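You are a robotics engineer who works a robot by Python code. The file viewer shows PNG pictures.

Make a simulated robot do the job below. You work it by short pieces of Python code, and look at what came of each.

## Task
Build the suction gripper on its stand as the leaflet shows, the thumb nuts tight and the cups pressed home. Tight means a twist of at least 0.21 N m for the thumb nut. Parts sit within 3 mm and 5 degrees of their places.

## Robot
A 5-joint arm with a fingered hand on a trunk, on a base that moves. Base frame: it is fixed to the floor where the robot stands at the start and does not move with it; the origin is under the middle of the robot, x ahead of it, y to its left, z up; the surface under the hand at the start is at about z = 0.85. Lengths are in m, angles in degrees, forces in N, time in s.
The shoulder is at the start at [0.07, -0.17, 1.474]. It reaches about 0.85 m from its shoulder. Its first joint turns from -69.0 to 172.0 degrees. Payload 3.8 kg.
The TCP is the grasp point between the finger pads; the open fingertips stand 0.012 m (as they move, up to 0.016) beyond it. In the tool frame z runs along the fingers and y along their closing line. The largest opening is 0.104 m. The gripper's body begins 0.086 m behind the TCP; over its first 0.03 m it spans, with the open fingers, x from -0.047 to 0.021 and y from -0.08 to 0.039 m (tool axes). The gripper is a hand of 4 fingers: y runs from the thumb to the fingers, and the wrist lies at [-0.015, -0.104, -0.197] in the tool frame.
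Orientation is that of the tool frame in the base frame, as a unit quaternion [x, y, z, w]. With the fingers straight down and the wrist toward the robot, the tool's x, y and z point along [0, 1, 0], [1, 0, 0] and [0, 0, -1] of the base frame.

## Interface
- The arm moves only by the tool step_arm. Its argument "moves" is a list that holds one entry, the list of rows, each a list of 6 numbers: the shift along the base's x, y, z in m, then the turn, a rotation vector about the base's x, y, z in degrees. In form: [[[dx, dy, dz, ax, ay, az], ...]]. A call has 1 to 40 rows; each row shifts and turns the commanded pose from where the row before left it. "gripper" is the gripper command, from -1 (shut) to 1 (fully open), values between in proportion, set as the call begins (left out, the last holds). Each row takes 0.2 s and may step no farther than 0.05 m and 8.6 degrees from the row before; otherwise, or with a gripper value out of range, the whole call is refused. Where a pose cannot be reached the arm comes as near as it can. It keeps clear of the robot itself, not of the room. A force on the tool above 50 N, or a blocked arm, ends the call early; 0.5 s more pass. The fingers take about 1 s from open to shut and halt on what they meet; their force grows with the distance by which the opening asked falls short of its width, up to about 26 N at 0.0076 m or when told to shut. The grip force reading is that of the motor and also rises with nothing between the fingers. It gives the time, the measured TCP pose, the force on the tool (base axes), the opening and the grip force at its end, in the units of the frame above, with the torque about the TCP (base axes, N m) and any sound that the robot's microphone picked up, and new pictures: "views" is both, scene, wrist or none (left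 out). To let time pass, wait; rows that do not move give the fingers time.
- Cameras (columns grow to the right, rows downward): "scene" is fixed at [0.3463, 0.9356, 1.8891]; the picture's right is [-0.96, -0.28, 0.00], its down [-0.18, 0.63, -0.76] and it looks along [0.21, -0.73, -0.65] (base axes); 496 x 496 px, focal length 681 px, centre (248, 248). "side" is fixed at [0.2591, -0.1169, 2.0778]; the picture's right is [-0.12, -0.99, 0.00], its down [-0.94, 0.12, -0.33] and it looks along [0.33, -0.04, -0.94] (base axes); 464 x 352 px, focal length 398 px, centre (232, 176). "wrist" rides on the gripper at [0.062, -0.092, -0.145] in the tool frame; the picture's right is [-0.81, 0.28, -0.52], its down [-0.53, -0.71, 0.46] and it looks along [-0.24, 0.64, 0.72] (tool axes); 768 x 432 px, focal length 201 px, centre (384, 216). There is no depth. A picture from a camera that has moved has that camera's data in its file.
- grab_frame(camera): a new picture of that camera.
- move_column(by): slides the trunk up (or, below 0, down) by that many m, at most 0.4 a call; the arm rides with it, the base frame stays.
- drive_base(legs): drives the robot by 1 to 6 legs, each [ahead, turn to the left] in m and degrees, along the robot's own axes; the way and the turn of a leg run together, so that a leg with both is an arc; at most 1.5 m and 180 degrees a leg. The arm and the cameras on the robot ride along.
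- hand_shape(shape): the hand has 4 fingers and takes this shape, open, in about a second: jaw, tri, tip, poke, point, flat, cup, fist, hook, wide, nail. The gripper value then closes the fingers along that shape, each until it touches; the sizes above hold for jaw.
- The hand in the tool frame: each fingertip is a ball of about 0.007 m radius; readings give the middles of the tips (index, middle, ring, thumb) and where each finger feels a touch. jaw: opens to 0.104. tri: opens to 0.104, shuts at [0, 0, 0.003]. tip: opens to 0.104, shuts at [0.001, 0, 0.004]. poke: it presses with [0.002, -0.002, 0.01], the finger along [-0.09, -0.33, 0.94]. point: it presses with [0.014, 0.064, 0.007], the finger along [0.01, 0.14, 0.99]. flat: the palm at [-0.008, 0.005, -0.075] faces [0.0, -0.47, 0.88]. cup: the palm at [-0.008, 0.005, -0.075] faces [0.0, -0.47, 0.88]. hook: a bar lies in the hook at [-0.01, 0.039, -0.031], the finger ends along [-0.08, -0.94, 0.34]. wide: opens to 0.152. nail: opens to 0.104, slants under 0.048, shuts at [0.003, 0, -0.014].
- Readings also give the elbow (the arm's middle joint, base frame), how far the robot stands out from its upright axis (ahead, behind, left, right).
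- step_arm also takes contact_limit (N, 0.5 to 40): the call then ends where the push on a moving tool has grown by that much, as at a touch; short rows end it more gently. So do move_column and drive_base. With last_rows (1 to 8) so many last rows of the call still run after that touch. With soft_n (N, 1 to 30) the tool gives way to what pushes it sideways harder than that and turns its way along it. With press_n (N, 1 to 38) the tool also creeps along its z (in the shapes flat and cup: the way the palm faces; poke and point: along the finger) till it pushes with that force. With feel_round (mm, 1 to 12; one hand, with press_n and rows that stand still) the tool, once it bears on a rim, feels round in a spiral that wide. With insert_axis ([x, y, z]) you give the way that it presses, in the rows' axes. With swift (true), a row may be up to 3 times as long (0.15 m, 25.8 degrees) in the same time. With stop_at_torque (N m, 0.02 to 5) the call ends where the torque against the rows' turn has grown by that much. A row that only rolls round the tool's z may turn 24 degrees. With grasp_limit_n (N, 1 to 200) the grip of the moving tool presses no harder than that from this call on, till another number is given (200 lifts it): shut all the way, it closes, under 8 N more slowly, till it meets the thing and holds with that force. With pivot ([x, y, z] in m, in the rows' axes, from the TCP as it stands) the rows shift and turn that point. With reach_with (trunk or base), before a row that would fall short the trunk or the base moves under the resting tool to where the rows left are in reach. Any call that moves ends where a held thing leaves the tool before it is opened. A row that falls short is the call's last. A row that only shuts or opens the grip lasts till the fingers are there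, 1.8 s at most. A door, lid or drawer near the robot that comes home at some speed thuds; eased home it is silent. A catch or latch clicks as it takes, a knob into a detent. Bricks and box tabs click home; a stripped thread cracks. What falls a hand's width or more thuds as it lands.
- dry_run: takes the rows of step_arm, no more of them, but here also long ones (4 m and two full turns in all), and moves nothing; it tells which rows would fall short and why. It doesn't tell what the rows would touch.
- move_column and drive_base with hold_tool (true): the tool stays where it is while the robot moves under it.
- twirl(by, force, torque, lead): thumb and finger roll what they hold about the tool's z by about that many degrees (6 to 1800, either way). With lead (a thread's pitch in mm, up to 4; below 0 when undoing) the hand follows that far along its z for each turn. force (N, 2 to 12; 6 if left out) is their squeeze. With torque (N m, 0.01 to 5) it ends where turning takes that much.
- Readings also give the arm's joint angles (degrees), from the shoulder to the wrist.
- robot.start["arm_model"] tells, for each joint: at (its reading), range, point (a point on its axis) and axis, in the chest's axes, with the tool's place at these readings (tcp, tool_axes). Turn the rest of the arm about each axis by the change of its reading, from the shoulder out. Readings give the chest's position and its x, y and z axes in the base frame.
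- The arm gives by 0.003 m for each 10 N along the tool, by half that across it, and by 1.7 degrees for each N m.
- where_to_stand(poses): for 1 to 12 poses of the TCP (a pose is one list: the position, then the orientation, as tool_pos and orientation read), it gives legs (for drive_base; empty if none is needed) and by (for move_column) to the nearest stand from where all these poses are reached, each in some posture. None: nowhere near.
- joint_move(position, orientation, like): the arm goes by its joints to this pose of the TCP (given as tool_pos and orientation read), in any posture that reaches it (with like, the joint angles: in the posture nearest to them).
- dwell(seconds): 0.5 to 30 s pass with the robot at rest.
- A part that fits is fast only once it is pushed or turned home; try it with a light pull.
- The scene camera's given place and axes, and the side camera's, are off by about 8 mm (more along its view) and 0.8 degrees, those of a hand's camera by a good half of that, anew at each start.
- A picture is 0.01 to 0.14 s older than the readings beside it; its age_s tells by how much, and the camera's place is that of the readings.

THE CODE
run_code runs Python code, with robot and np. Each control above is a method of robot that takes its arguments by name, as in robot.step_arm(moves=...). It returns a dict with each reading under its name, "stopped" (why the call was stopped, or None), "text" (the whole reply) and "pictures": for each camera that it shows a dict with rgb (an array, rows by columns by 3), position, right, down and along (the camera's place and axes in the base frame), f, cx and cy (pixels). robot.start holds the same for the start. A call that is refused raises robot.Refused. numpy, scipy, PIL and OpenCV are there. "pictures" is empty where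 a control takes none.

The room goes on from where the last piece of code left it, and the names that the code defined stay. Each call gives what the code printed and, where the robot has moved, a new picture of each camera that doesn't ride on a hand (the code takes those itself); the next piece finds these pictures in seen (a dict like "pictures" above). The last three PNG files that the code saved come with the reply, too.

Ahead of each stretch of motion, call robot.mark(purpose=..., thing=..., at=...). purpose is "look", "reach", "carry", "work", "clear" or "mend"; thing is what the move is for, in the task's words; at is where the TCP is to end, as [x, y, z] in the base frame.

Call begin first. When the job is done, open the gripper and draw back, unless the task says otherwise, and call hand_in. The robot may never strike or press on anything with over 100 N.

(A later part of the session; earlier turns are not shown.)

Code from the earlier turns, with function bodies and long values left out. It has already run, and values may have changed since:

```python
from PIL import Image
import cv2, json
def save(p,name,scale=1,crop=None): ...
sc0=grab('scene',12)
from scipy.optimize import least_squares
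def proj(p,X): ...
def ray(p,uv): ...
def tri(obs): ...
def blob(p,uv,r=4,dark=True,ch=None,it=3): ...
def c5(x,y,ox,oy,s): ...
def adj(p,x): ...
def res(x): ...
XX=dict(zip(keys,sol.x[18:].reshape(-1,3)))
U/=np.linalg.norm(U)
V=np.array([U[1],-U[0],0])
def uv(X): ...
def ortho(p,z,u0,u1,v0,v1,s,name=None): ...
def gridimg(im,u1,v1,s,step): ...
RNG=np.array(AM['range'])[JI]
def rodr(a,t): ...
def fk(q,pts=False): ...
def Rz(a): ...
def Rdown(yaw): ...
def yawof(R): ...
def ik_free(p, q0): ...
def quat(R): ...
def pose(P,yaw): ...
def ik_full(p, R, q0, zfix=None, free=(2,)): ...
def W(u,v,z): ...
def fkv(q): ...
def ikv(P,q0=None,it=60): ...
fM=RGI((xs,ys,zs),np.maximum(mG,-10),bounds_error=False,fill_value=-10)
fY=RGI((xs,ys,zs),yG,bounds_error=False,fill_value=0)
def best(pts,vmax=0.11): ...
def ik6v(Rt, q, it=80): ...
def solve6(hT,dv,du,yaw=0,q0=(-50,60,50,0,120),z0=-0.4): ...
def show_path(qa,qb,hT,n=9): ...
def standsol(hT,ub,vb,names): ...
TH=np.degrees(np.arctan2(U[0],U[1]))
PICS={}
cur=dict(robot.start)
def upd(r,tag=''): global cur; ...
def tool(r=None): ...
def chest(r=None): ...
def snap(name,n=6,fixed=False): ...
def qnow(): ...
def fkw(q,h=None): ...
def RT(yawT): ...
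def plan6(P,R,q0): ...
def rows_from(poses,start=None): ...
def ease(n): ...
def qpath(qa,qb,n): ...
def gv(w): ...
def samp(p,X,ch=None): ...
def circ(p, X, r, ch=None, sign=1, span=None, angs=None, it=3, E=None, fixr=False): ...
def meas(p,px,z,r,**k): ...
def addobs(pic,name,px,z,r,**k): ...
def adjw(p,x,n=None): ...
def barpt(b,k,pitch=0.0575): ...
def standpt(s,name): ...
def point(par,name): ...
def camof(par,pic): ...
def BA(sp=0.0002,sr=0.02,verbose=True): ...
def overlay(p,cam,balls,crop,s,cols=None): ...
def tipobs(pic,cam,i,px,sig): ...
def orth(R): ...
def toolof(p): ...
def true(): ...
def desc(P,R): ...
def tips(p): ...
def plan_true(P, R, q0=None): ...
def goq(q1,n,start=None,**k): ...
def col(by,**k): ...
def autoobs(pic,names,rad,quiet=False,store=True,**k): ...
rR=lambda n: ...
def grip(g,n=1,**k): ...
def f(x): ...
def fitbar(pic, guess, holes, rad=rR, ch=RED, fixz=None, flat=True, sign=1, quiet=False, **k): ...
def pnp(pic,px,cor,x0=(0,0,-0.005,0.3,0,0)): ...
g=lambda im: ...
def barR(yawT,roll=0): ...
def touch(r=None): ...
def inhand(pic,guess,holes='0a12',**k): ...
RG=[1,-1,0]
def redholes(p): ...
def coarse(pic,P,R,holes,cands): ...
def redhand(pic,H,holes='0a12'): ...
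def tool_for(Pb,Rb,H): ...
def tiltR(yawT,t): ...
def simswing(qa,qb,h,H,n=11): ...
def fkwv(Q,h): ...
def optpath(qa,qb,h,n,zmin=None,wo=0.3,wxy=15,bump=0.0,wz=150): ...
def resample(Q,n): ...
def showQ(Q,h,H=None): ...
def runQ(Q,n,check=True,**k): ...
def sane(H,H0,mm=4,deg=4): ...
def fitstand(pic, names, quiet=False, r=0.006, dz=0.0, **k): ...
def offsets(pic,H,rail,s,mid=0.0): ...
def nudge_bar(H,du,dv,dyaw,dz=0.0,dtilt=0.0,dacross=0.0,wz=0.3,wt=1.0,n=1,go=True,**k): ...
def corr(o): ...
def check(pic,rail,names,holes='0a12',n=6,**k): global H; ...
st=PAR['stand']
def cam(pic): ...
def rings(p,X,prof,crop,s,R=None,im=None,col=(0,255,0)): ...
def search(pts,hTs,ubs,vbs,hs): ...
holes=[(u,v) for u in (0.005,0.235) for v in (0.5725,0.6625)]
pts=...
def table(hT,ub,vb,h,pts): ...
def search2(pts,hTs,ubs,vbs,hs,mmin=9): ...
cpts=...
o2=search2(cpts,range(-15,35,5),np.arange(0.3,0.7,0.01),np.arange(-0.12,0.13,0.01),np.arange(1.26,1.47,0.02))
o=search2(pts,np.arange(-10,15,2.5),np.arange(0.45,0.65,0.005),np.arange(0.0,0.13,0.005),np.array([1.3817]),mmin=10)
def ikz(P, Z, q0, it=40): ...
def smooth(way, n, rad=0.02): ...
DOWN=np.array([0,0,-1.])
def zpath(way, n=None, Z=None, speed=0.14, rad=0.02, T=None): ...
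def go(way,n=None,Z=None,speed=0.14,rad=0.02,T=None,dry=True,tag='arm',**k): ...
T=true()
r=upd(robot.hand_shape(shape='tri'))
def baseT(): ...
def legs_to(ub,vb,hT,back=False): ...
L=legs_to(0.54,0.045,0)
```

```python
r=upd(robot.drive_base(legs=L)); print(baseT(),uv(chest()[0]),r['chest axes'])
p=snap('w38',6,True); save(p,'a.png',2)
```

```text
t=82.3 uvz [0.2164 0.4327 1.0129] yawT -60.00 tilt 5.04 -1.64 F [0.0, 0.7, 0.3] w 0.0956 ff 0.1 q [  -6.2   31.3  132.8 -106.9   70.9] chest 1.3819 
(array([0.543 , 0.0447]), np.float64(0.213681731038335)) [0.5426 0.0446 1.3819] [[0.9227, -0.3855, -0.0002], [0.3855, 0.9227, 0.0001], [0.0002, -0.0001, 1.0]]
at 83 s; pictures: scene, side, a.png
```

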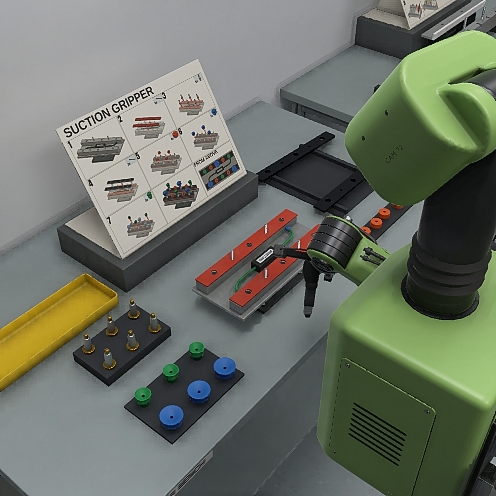

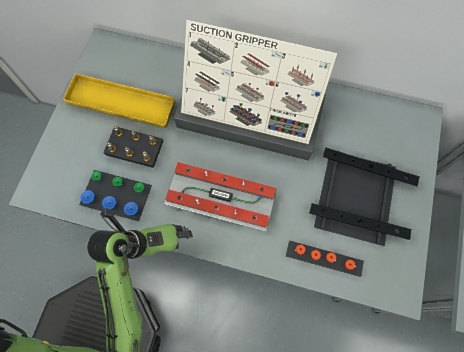

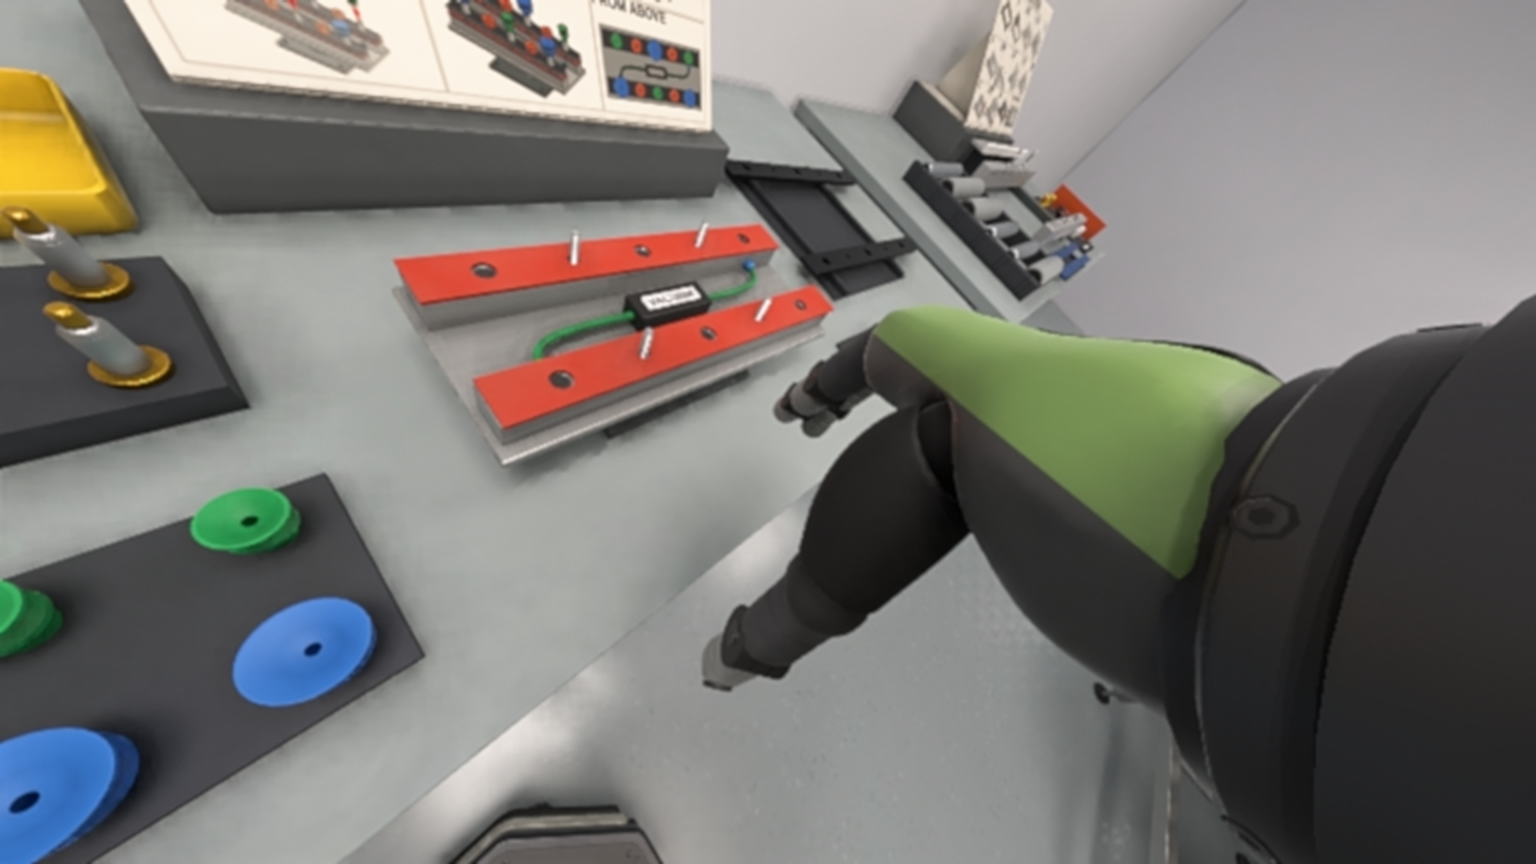

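```python
c=cam('w38')
for nm in ('F0','F1','N0','N1','N2'):
    X=standpt(st,nm)+[0,0,0.003]; X2,rr,e=circ(c,X,0.0064,ch=RG); print(nm,((uv(X2)-uv(X))*1000).round(2),round(rr*1000,2),round(e,2))
BR=[1,0,-1]
def flange(c,X,angs=None,r=0.012,fixr=True,E=None,span=0.003):
    # outer rim of the brass flange, on the side toward the camera
    if angs is None:
        d=c['position']-X; E_=np.array([V,U]) if E is None else E; a0=np.degrees(np.arctan2(d@E_[1],d@E_[0])); angs=a0+np.arange(-125,126,6)
    return circ(c,X,r,ch=BR,sign=-1,angs=angs,fixr=fixr,span=span,E=E)
ZF=0.8785
for k in ('f02','f12'):
    X=XX[k].copy(); X[2]=ZF; X2,rr,e=flange(c,X,fixr=False); print(k,((uv(X2)-uv(X))*1000).round(2),round(rr*1000,2),round(e,2))
STEM={k:np.r_[XX['f'+k][:2],ZF] for k in ('00','01','02','10','11','12')}
hover=STEM['02']+[0,0,0.065]
go([W(0.375,0.70,1.0),hover],speed=0.2,rad=0.04,gripper=gv(0.034)); print(cur['fingertips'],desc(*true()))
p=snap('w39',6,True); save(p,'a.png',3,(100,100,550,432))
```

```text
F0 [-1.61 -1.43  0.  ] 6.05 0.05
F1 [-1.55 -1.65  0.  ] 5.7 0.05
N0 [-3.09 -2.28  0.  ] 6.21 0.07
N1 [-2.69 -2.08  0.  ] 5.78 0.05
N2 [-2.26 -2.09  0.  ] 5.76 0.07
f02 [-2.35 -1.26  0.  ] 12.15 0.27
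f12 [-2.41 -1.37  0.  ] 12.16 0.22
arm t=88.4 uvz [0.3865 0.7491 0.9448] yawT -0.44 tilt 0.03 -0.25 F [1.1, -0.7, 0.2] w 0.0341 ff 0.0 q [ 40.7   0.3  54.9 -58.8   0.6] chest 1.3819 
[[0.007, 0.0239, 0.0037], [-0.0092, 0.0237, 0.0044], [-0.0254, -0.0061, -0.0557], [0.0006, -0.0246, 0.0026]] uvz [0.3885 0.7454 0.9442] yawT -0.56 tilt 0.21 -0.20
at 88 s; pictures: scene, side, a.png
```

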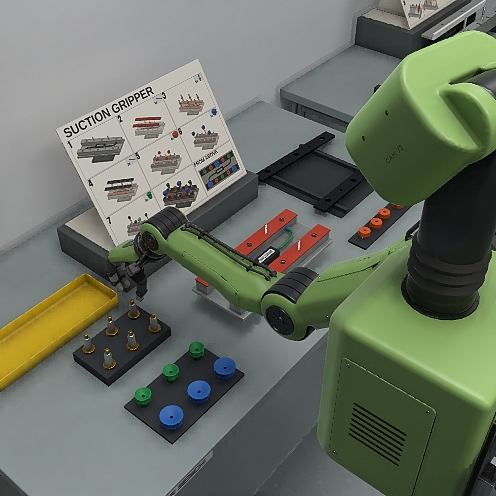

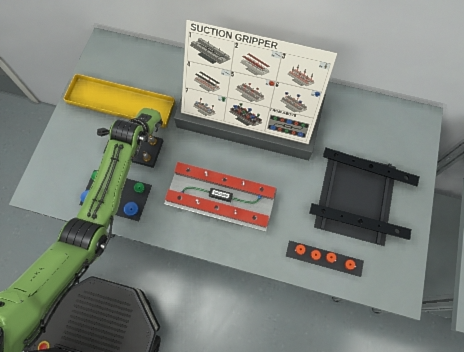

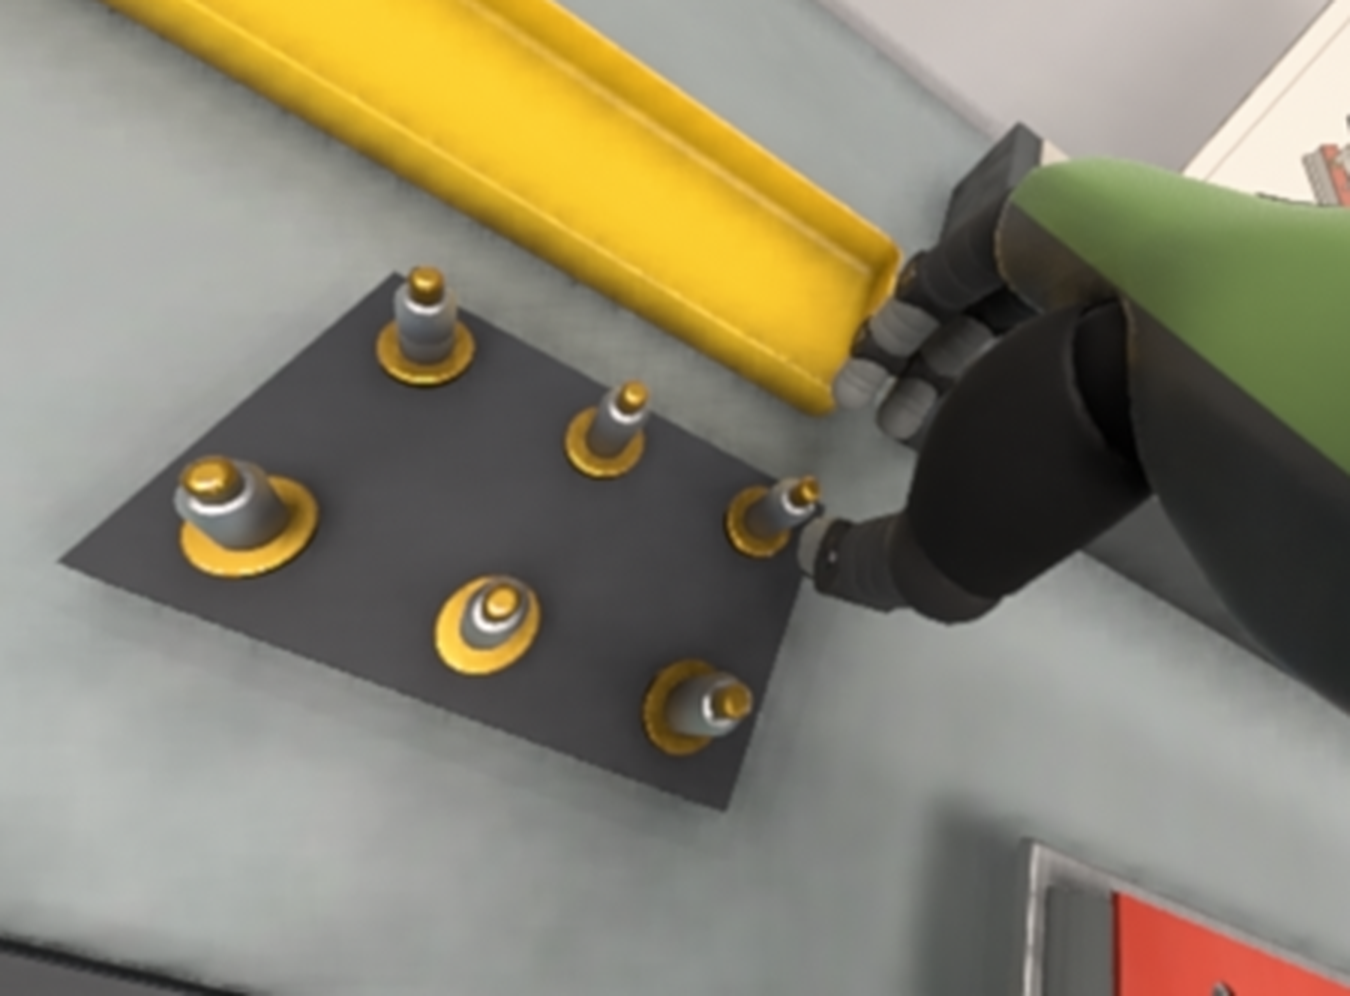

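```python
def fitstems(pic,keys,quiet=False):
    c=cam(pic); off=np.zeros(3)
    for it in range(2):
        ob=[];inf=[]
        for k in keys:
            X,rr,e=flange(c,STEM[k]+off,fixr=False); ob.append(proj(c,X)[0]); inf.append('%s r%.2f e%.2f'%(k,rr*1000,e))
        pts=np.array([STEM[k] for k in keys]); ob=np.array(ob)
        so=least_squares(lambda x:np.r_[(proj(c,pts+x)-ob).ravel()/0.15,x[2]/0.001],off,x_scale=1e-3); off=so.x
    if not quiet: print(inf,(so.fun*0.15).round(2),'off',(uv(off)*1000).round(2))
    return off,ob
off,ob=fitstems('w39',list(STEM))
c=cam('w39'); SP=[(0.012,0),(0.007,0),(0.007,0.029),(0.0038,0.031),(0.0038,0.040)]
im=None
for k in STEM: im=rings(c,STEM[k]+off,SP,(150,180,400,360),6,im=im)
Image.fromarray(im).save('a.png'); print(uv(STEM['02']+off),desc(*toolof(PICS['w39'])))
```

```text
['00 r12.26 e0.13', '01 r12.23 e0.11', '02 r12.30 e0.15', '10 r11.98 e0.07', '11 r12.06 e0.03', '12 r12.06 e0.11'] [-0.13  0.3   0.01  0.21  0.01 -0.07 -0.27 -0.02  0.19 -0.1   0.23 -0.28 -0.06] off [ 0.55 -0.12 -0.42]
[0.3908 0.7459 0.8781] uvz [0.3885 0.7454 0.9442] yawT -0.56 tilt 0.21 -0.20
at 88 s; pictures: a.png
```

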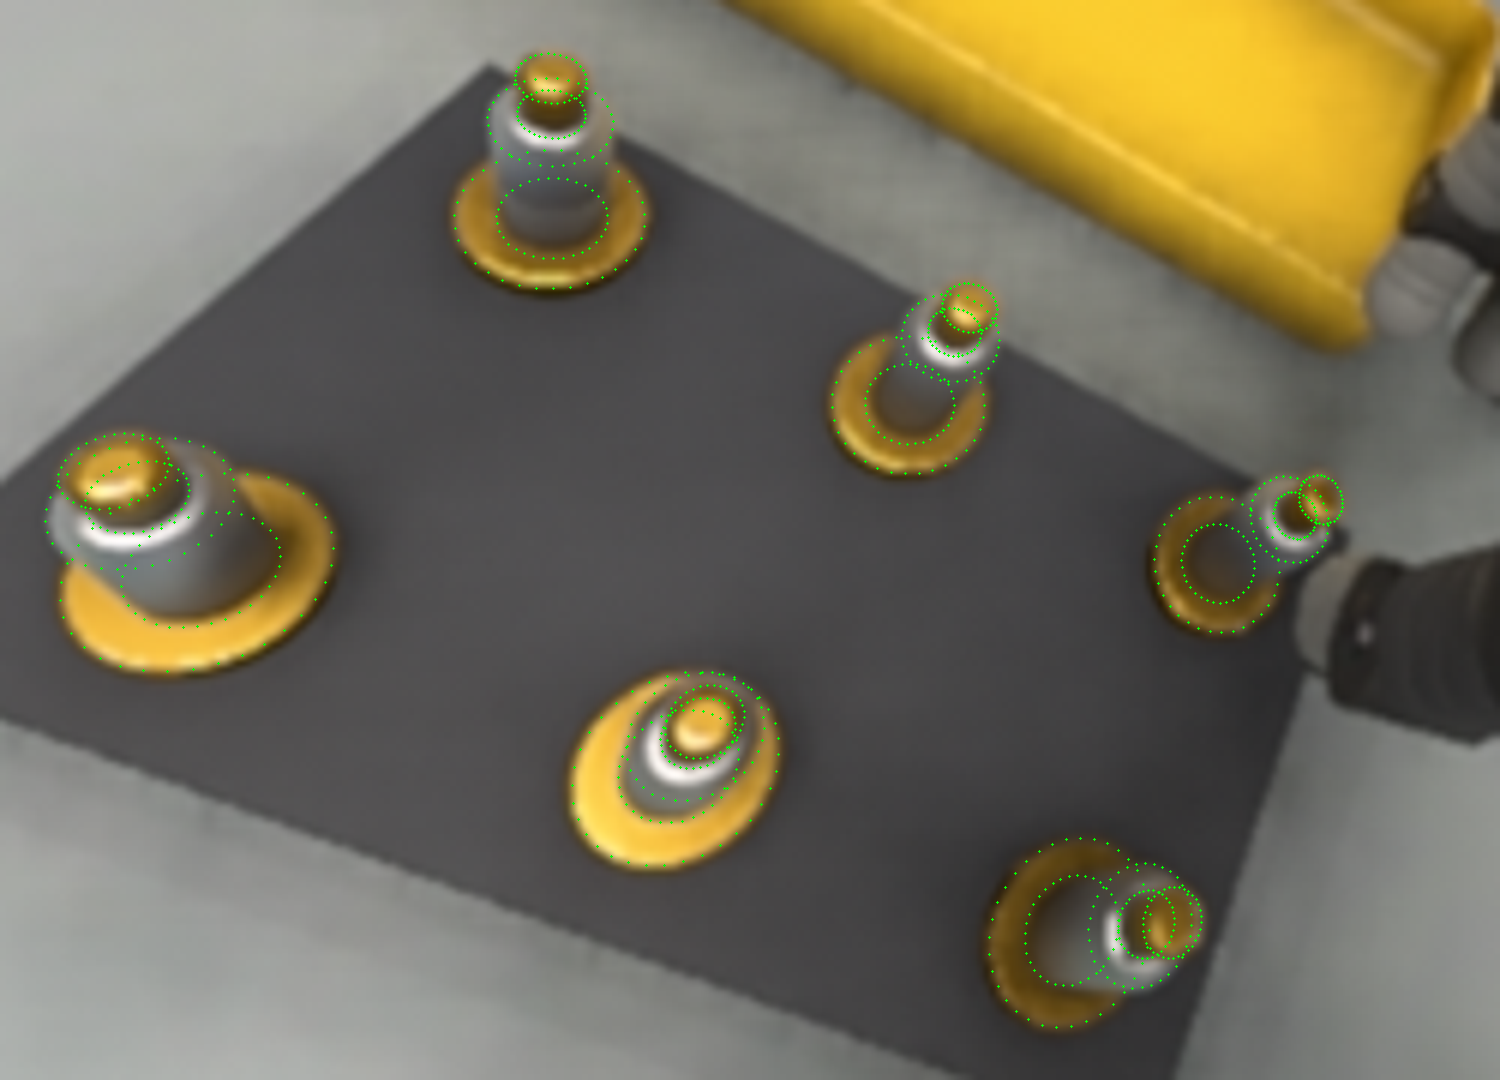

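```python
GS=np.array([-0.001,0.001,0.0215])   # flange centre in the tool frame at the grasp
T=toolof(PICS['w39']); Pg=STEM['02']+off-RT(yawof(T[1])+TH)@GS
go([Pg+[0,0,0.025],Pg],n=5,T=T,contact_limit=6); print(desc(*true()),uv(Pg)); touch()
if not cur['stopped']:
    grip(-1,1,grasp_limit_n=7)
p=snap('w40',6); save(p,'a.png',8,(330,200,450,320))
```

```text
arm t=90.7 uvz [0.3915 0.7475 0.9001] yawT 0.54 tilt -0.16 0.03 F [0.5, -0.1, 0.0] w 0.0341 ff 0.0 q [ 41.4  -0.1  44.7 -49.1  -0.5] chest 1.3819 
uvz [0.3926 0.7452 0.9001] yawT 0.53 tilt -0.17 0.04 [0.3918 0.7449 0.8996]
   touch None {}
grip t=92.6 uvz [0.3914 0.7475 0.8997] yawT 0.54 tilt -0.16 0.03 F [0.2, 1.0, 0.6] w 0.0073 ff 5.5 q [ 41.4  -0.1  44.5 -49.   -0.5] chest 1.3819 
   tips [[0.0087, 0.0055, 0.0025], [-0.0092, 0.01, 0.0042], [-0.0252, -0.0074, -0.0598], [0.0014, -0.0133, 0.0034]] {'touch': [[0.0037, 0.003, 0.0037], [-0.0063, 0.0053, 0.0039], None, [-0.0006, -0.0085, 0.003]]}
at 93 s; pictures: scene, side, a.png
```

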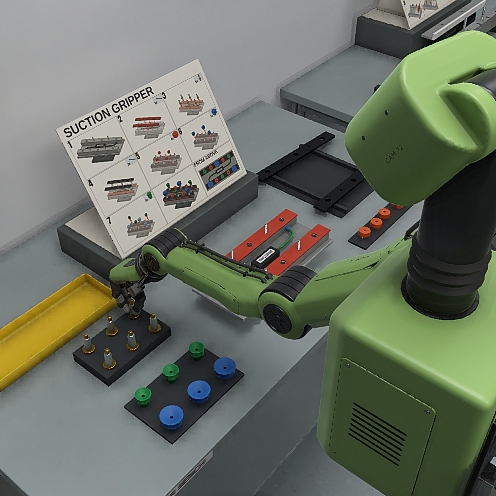

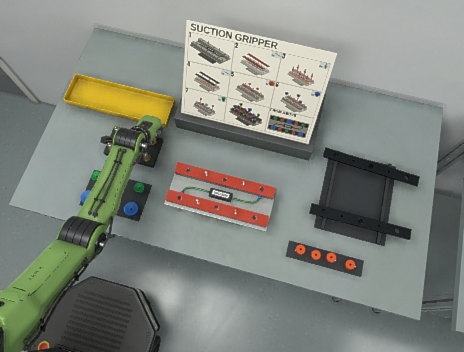

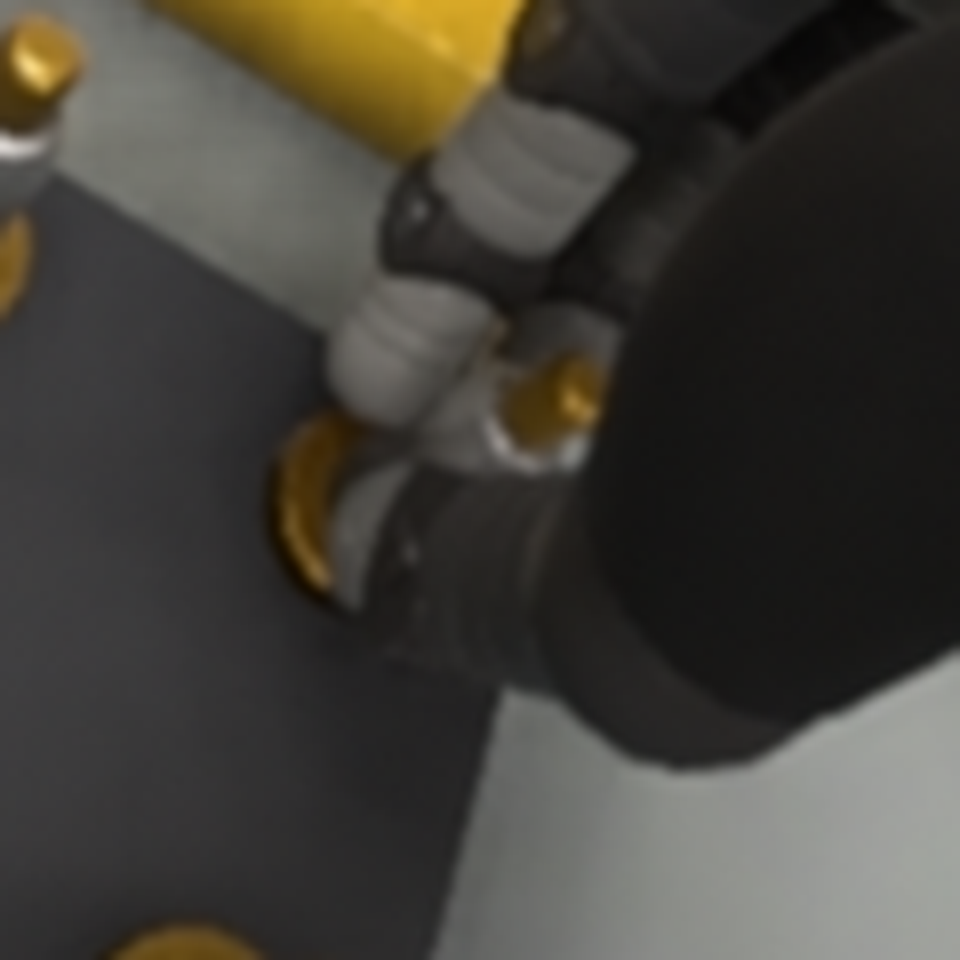

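```python
def nipple(p,c,X,rad=5.5):
    im=p['f32']; g=im[...,0]-im[...,2]; q=proj(c,X)[0]
    for _ in range(3):
        yy,xx=np.mgrid[0:432,0:768]+0.5; w=np.clip(g-25,0,20)*(np.hypot(xx-q[0],yy-q[1])<rad*1.6)
        q=np.array([(w*xx).sum(),(w*yy).sum()])/w.sum()
    return q,w.sum()/20
def steminhand(pic,G,show=None):
    p=PICS[pic]; c=cam(pic); Pt,Rt=toolof(p); E=Rt[:,:2].T
    X,rr,e=circ(c,Pt+Rt@G,0.0122,ch=BR,sign=-1,angs=np.arange(-62,63,4),fixr=True,span=0.003,E=E)
    f=Rt.T@(X-Pt)
    q,area=nipple(p,c,Pt+Rt@np.array([f[0],f[1],G[2]-0.036])); d=Rt.T@ray(c,q); o=Rt.T@(c['position']-Pt); nn=o+d*(G[2]-0.036-o[2])/d[2]
    print('  flange',(f*1000).round(2),'e %.2f'%e,'nipple',(nn*1000).round(2),'area %.0f'%area)
    if show: Image.fromarray(rings(c,X,[(0.012,0),(0.007,-0.029),(0.0038,-0.040),(0.0055,0.015)],(340,210,440,310),10,R=Rt)).save(show)
    return f,nn
off,ob=fitstems('w40',['00','01','10','11','12']); Pt,Rt=toolof(PICS['w40']); G=Rt.T@(STEM['02']+off-Pt); print('by block',G*1000)
f0,n0=steminhand('w40',G)
robot.mark(purpose='carry',thing='first stem',at=list(map(float,standpt(st,'F2')+[0,0,0.028])))
go([true()[0]+[0,0,0.045]],n=5); touch()
p=snap('w41',8,True); f,nn=steminhand('w41',G,'a.png'); save(p['sc'],'b.png',14,(100,255,170,335))
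```

```text
['00 r12.28 e0.13', '01 r12.23 e0.11', '10 r12.02 e0.05', '11 r12.02 e0.06', '12 r12.19 e0.09'] [-0.12  0.34  0.03  0.13 -0.32  0.04  0.24 -0.11  0.22 -0.37 -0.04] off [-0.53  0.78 -0.29]
by block [-2.5426  1.4313 21.4678]
  flange [-2.13  0.76 21.47] e 0.08 nipple [ -2.78   1.83 -14.53] area 101
arm t=94.7 uvz [0.3929 0.7462 0.9459] yawT 0.64 tilt 0.00 0.00 F [-0.1, -0.1, -0.3] w 0.0045 ff 6.9 q [ 40.2  -0.2  55.9 -59.2  -0.5] chest 1.3819 
   touch [[0.0021, 0.0031, 0.0036], [-0.0074, 0.0046, 0.0036], None, [-0.0018, -0.0072, 0.0029]] {}
  flange [-1.21 -1.73 21.47] e 0.27 nipple [ -3.42   3.56 -14.53] area 93
at 95 s; pictures: scene, side, a.png, b.png
```

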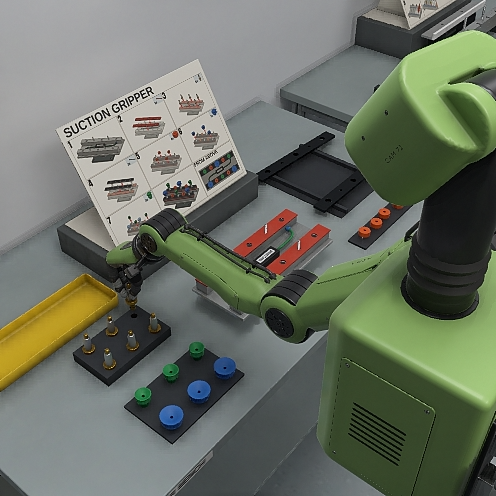

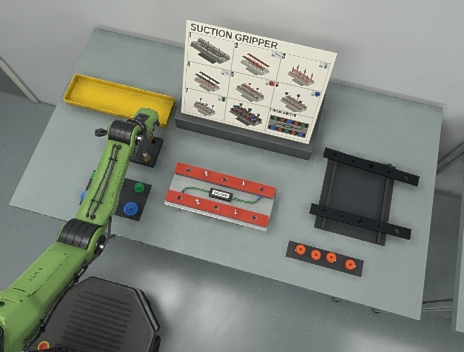

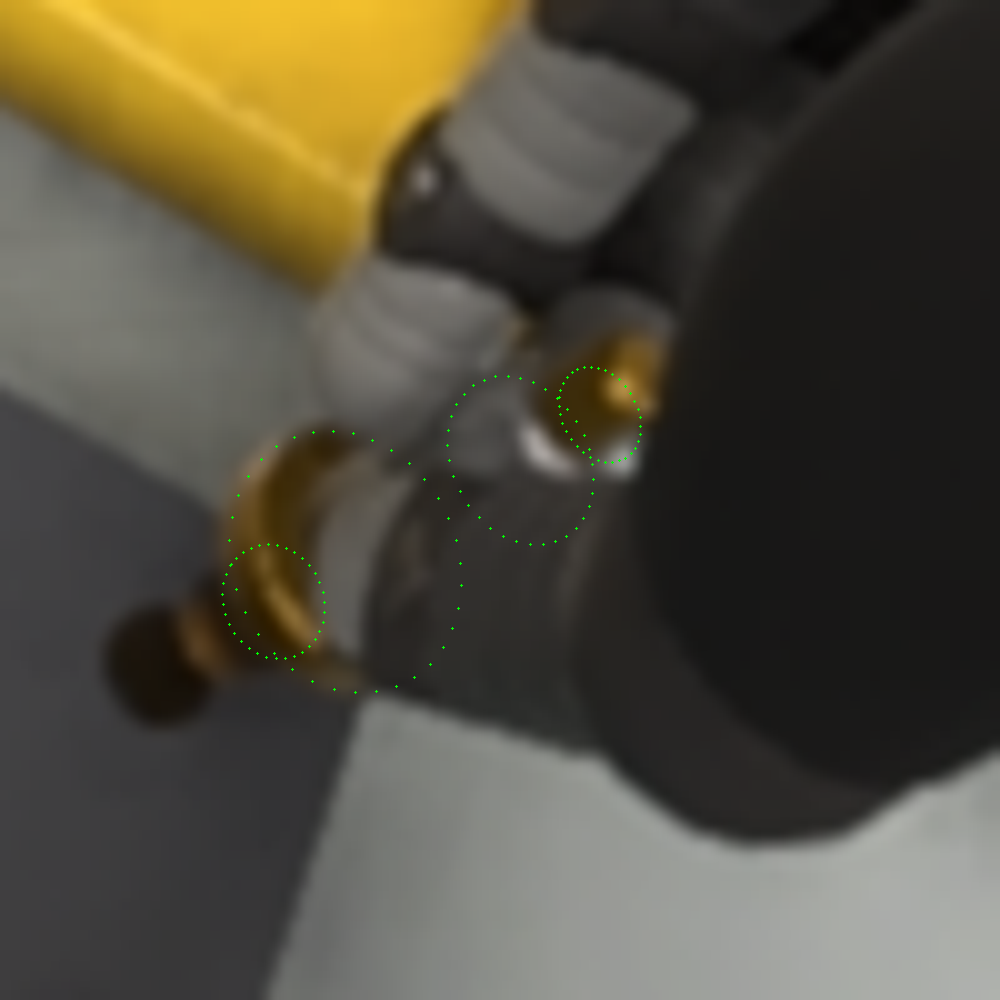

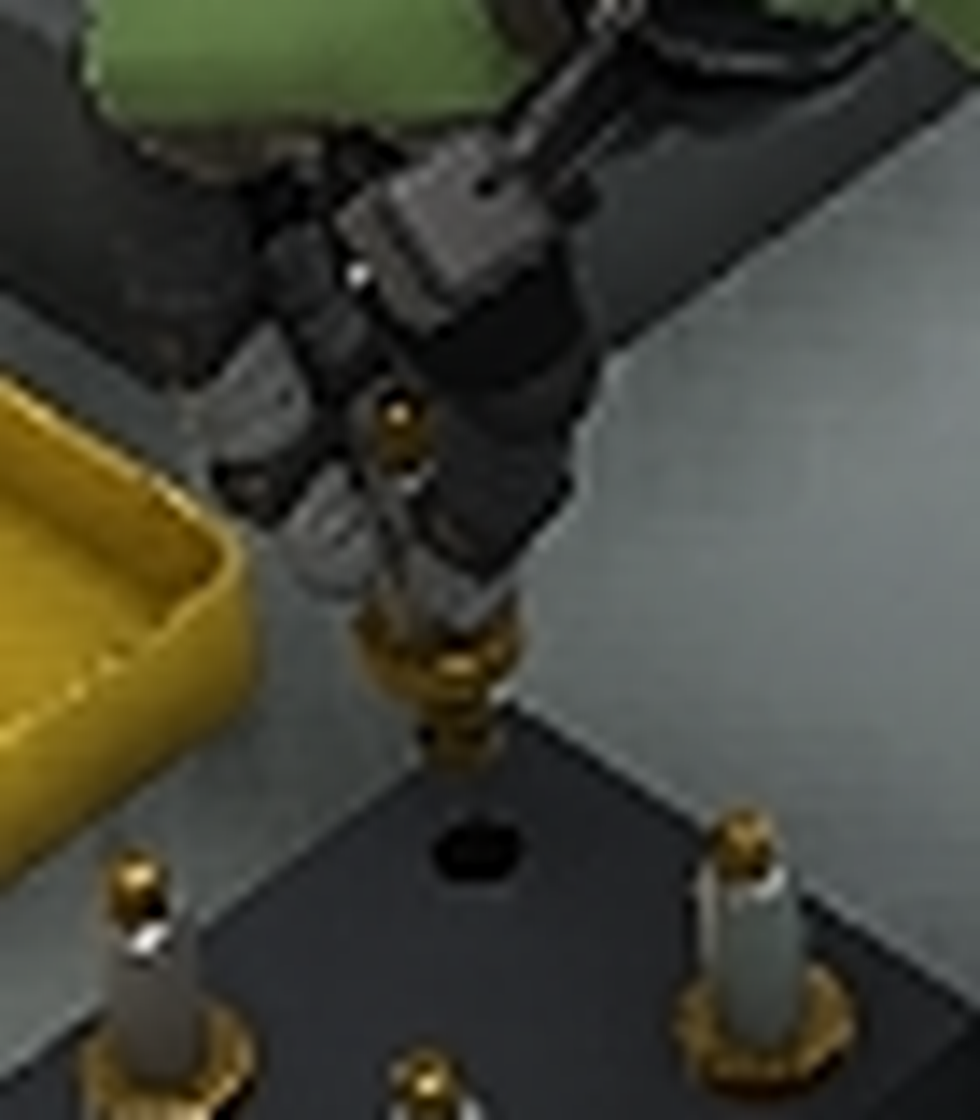

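```python
def enh(p,crop,s,gam=0.55):
    im=p['f32'][crop[1]:crop[3],crop[0]:crop[2]].astype(np.float32)
    im=cv2.resize(im,None,fx=s,fy=s,interpolation=cv2.INTER_CUBIC)
    return np.clip(255*(np.clip(im,0,255)/200.)**gam,0,255).astype(np.uint8)
cr=(345,232,415,292)
Image.fromarray(np.hstack([enh(PICS[k],cr,11) for k in ('w40','w41')])).save('a.png')
cr=(112,272,152,322); Image.fromarray(np.hstack([enh(PICS['w41']['sc'],cr,18),enh(sc0,(112,286,152,336),18)])).save('b.png')
cr=(135,110,165,150); Image.fromarray(enh(PICS['w41']['sd'],cr,18)).save('c.png')
```

```text
at 95 s; pictures: a.png, b.png, c.png
```

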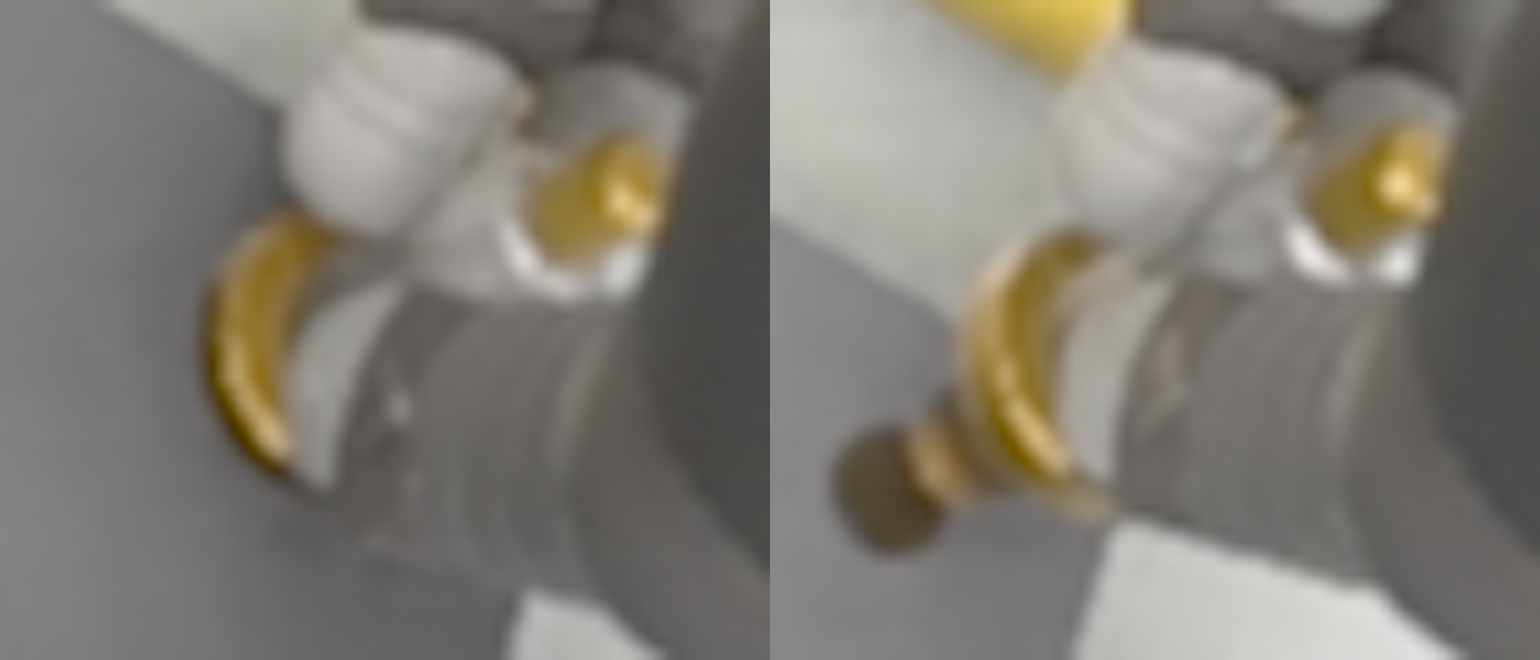

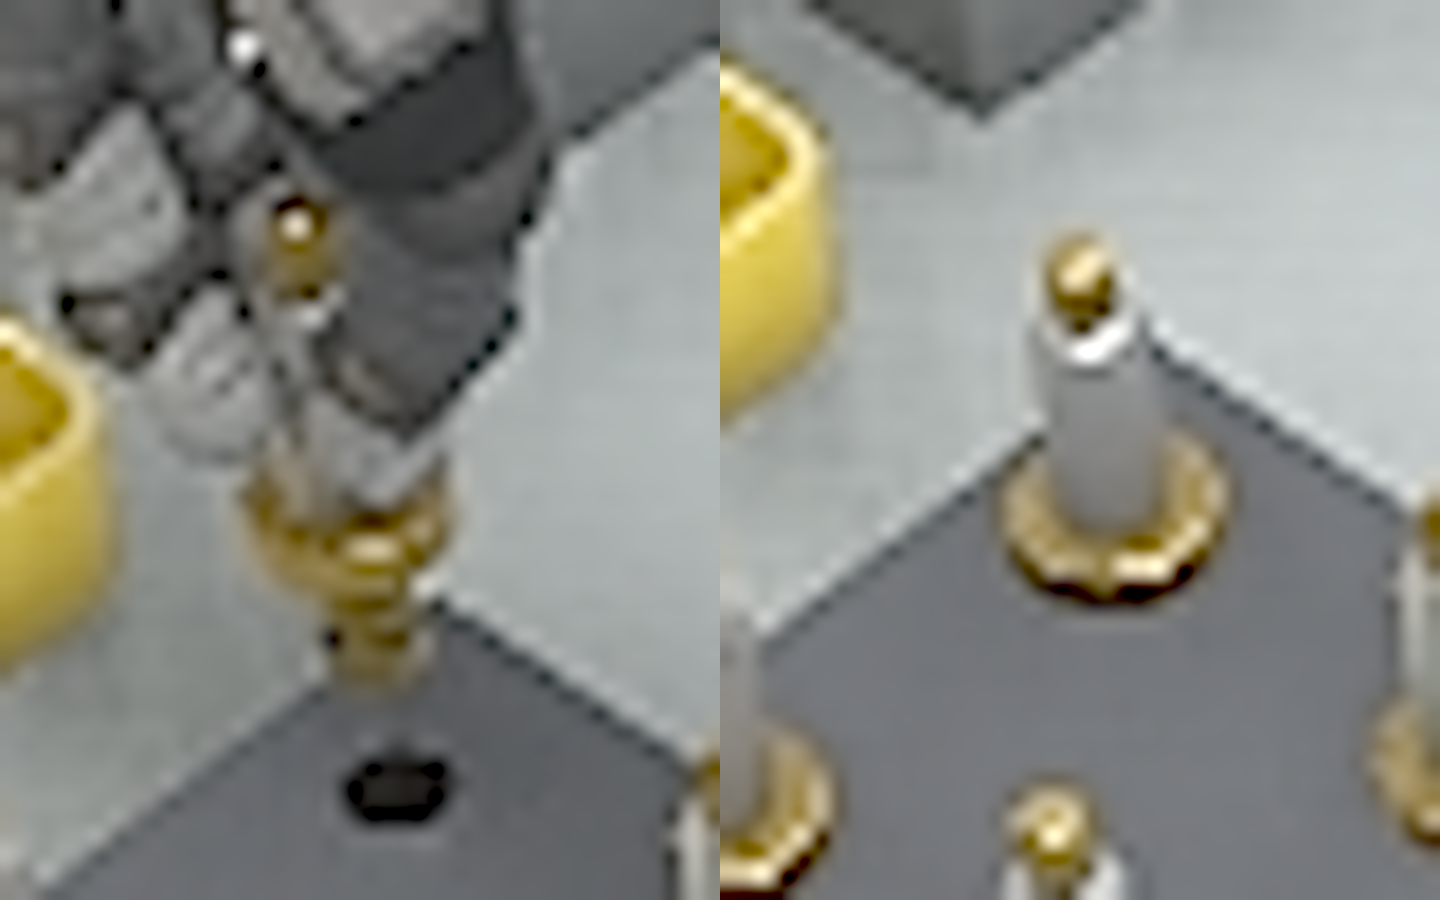

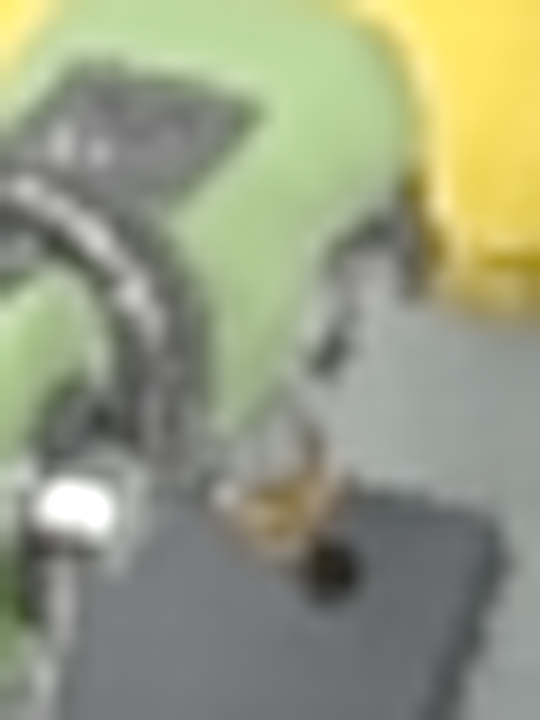

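```python
def axisR(a):
    a=np.array(a,float); a/=np.linalg.norm(a); x=np.array([1.,0,0])-a*a[0]; x/=np.linalg.norm(x); return np.array([x,np.cross(a,x),a]).T
def showstem(pic,F,a,prof,name,sc=True):
    p=PICS[pic]; Pt,Rt=toolof(p); X=Pt+Rt@F; R=Rt@axisR(a); cr=(345,232,415,292)
    ims=[rings(cam(pic),X,prof,cr,12,R=R,im=enh(p,cr,12))]
    if sc and 'sc' in p:
        c=cam('sc'); q=proj(c,X)[0]; cr=(int(q[0])-15,int(q[1])-20,int(q[0])+15,int(q[1])+20); ims.append(rings(c,X,prof,cr,18,R=R,im=enh(p['sc'],cr,18)))
    Image.fromarray(np.hstack(ims)).save(name)
PROF=[(0.0038,-0.040),(0.012,0.0),(0.012,0.004),(0.0057,0.020),(0.0045,0.022)]
showstem('w41',np.array([-0.0027,0.0005,0.0215]),[0.0,-0.04,1],PROF,'a.png')
showstem('w40',np.array([-0.0025,0.0012,0.0215]),[0.0,0.0,1],PROF[:3],'b.png')
```

```text
at 95 s; pictures: a.png, b.png
```

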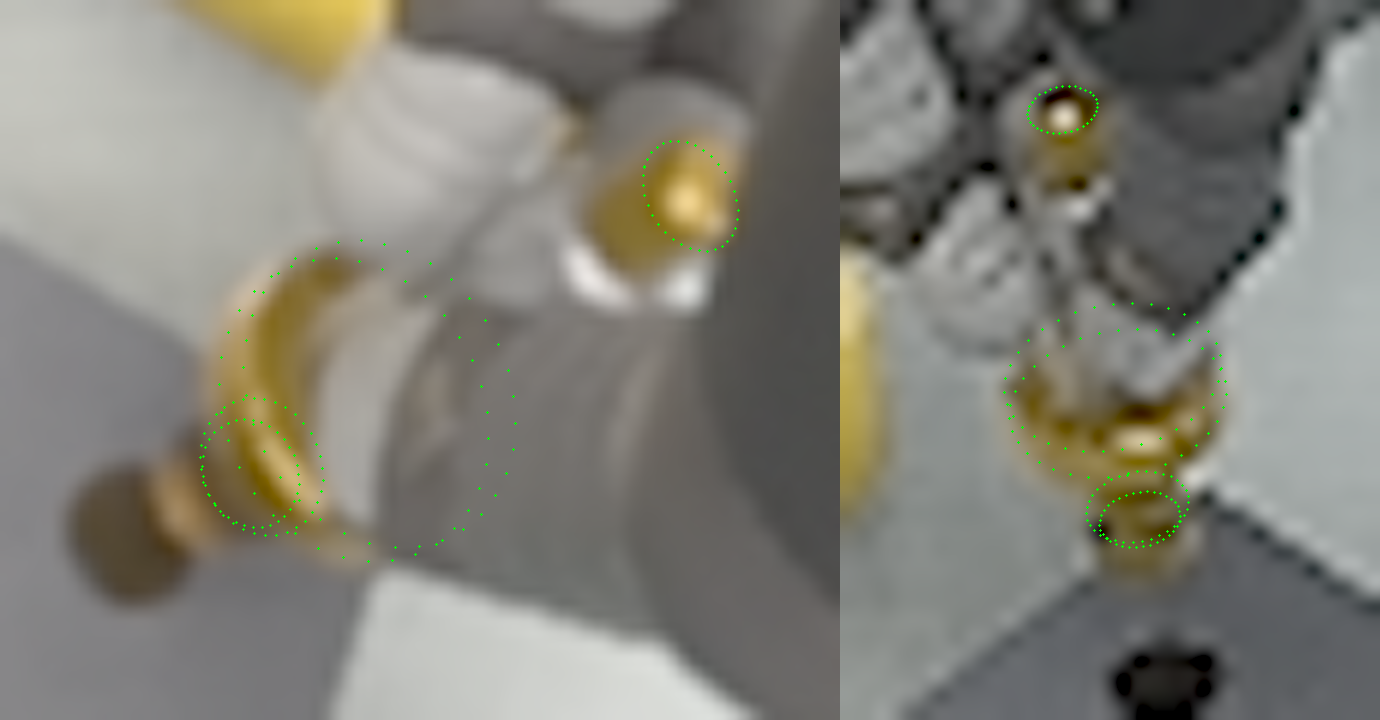

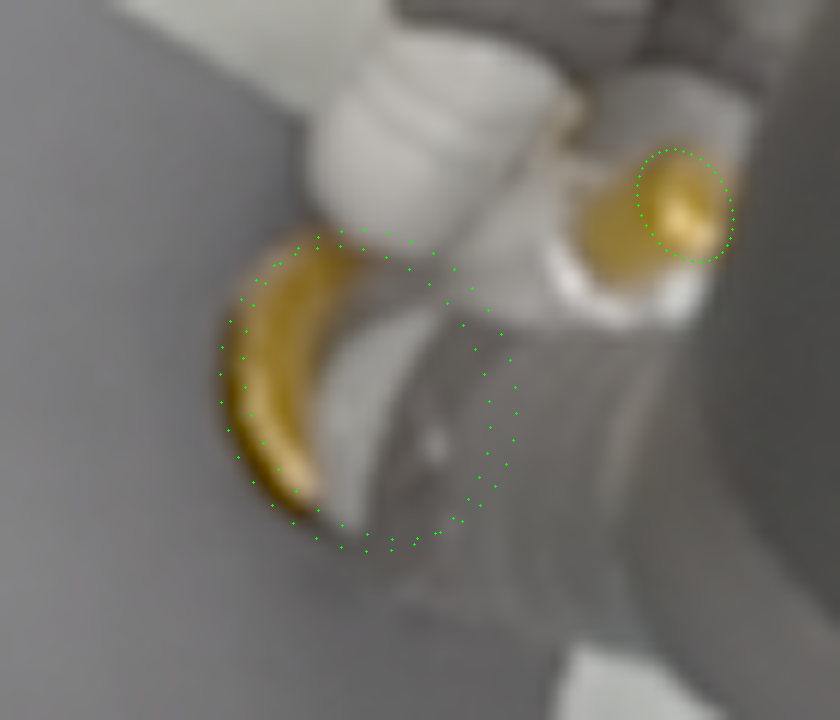

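```python
PROF=[(0.0038,-0.040),(0.012,0.006),(0.0057,0.027),(0.0045,0.033)]
showstem('w41',np.array([-0.0027,0.0005,0.0215]),[0.0,-0.04,1],PROF,'a.png')
c=cam('w41'); X,rr,e=circ(c,STEM['02']+[0,0,-0.004],0.0062,angs=np.arange(60,300,7.5)); print(uv(X),rr,e,uv(STEM['02']))
cs=cam('sc'); cs['f32']=PICS['w41']['sc']['f32']; X2,rr,e=circ(cs,STEM['02']+[0,0,-0.004],0.0062); print(uv(X2),rr,e)
print(uv(tri([(c,proj(c,X)[0]),(cs,proj(cs,X2)[0])])))
for nm,obs in (('corner',[('w18',(870/7,1293/7)),('w39',c5(727,810,100,100,3)),('sc',c5(553,238,60,280,5))]),('corner2',[('w39',c5(59,561,100,100,3)),('w32',c5(507,262,0,30,5)),('sc',c5(242,495,60,280,5))]),('bottom',[('w18',(915/7,1357/7)),('sc',c5(554,275,60,280,5)),('w38',(124,204))])):
    print(nm,uv(tri([(cam(a),b) for a,b in obs])))
```

```text
[0.3905 0.7473 0.8745] 0.006449541119379982 0.07086904270732411 [0.3903 0.746  0.8785]
[0.3906 0.7463 0.8745] 0.006481452810852941 0.10526237518332934
[0.3897 0.7478 0.8728]
corner [0.3654 0.667  0.8727]
corner2 [0.5337 0.6661 0.8734]
bottom [0.3652 0.668  0.8495]
at 95 s; pictures: a.png
```

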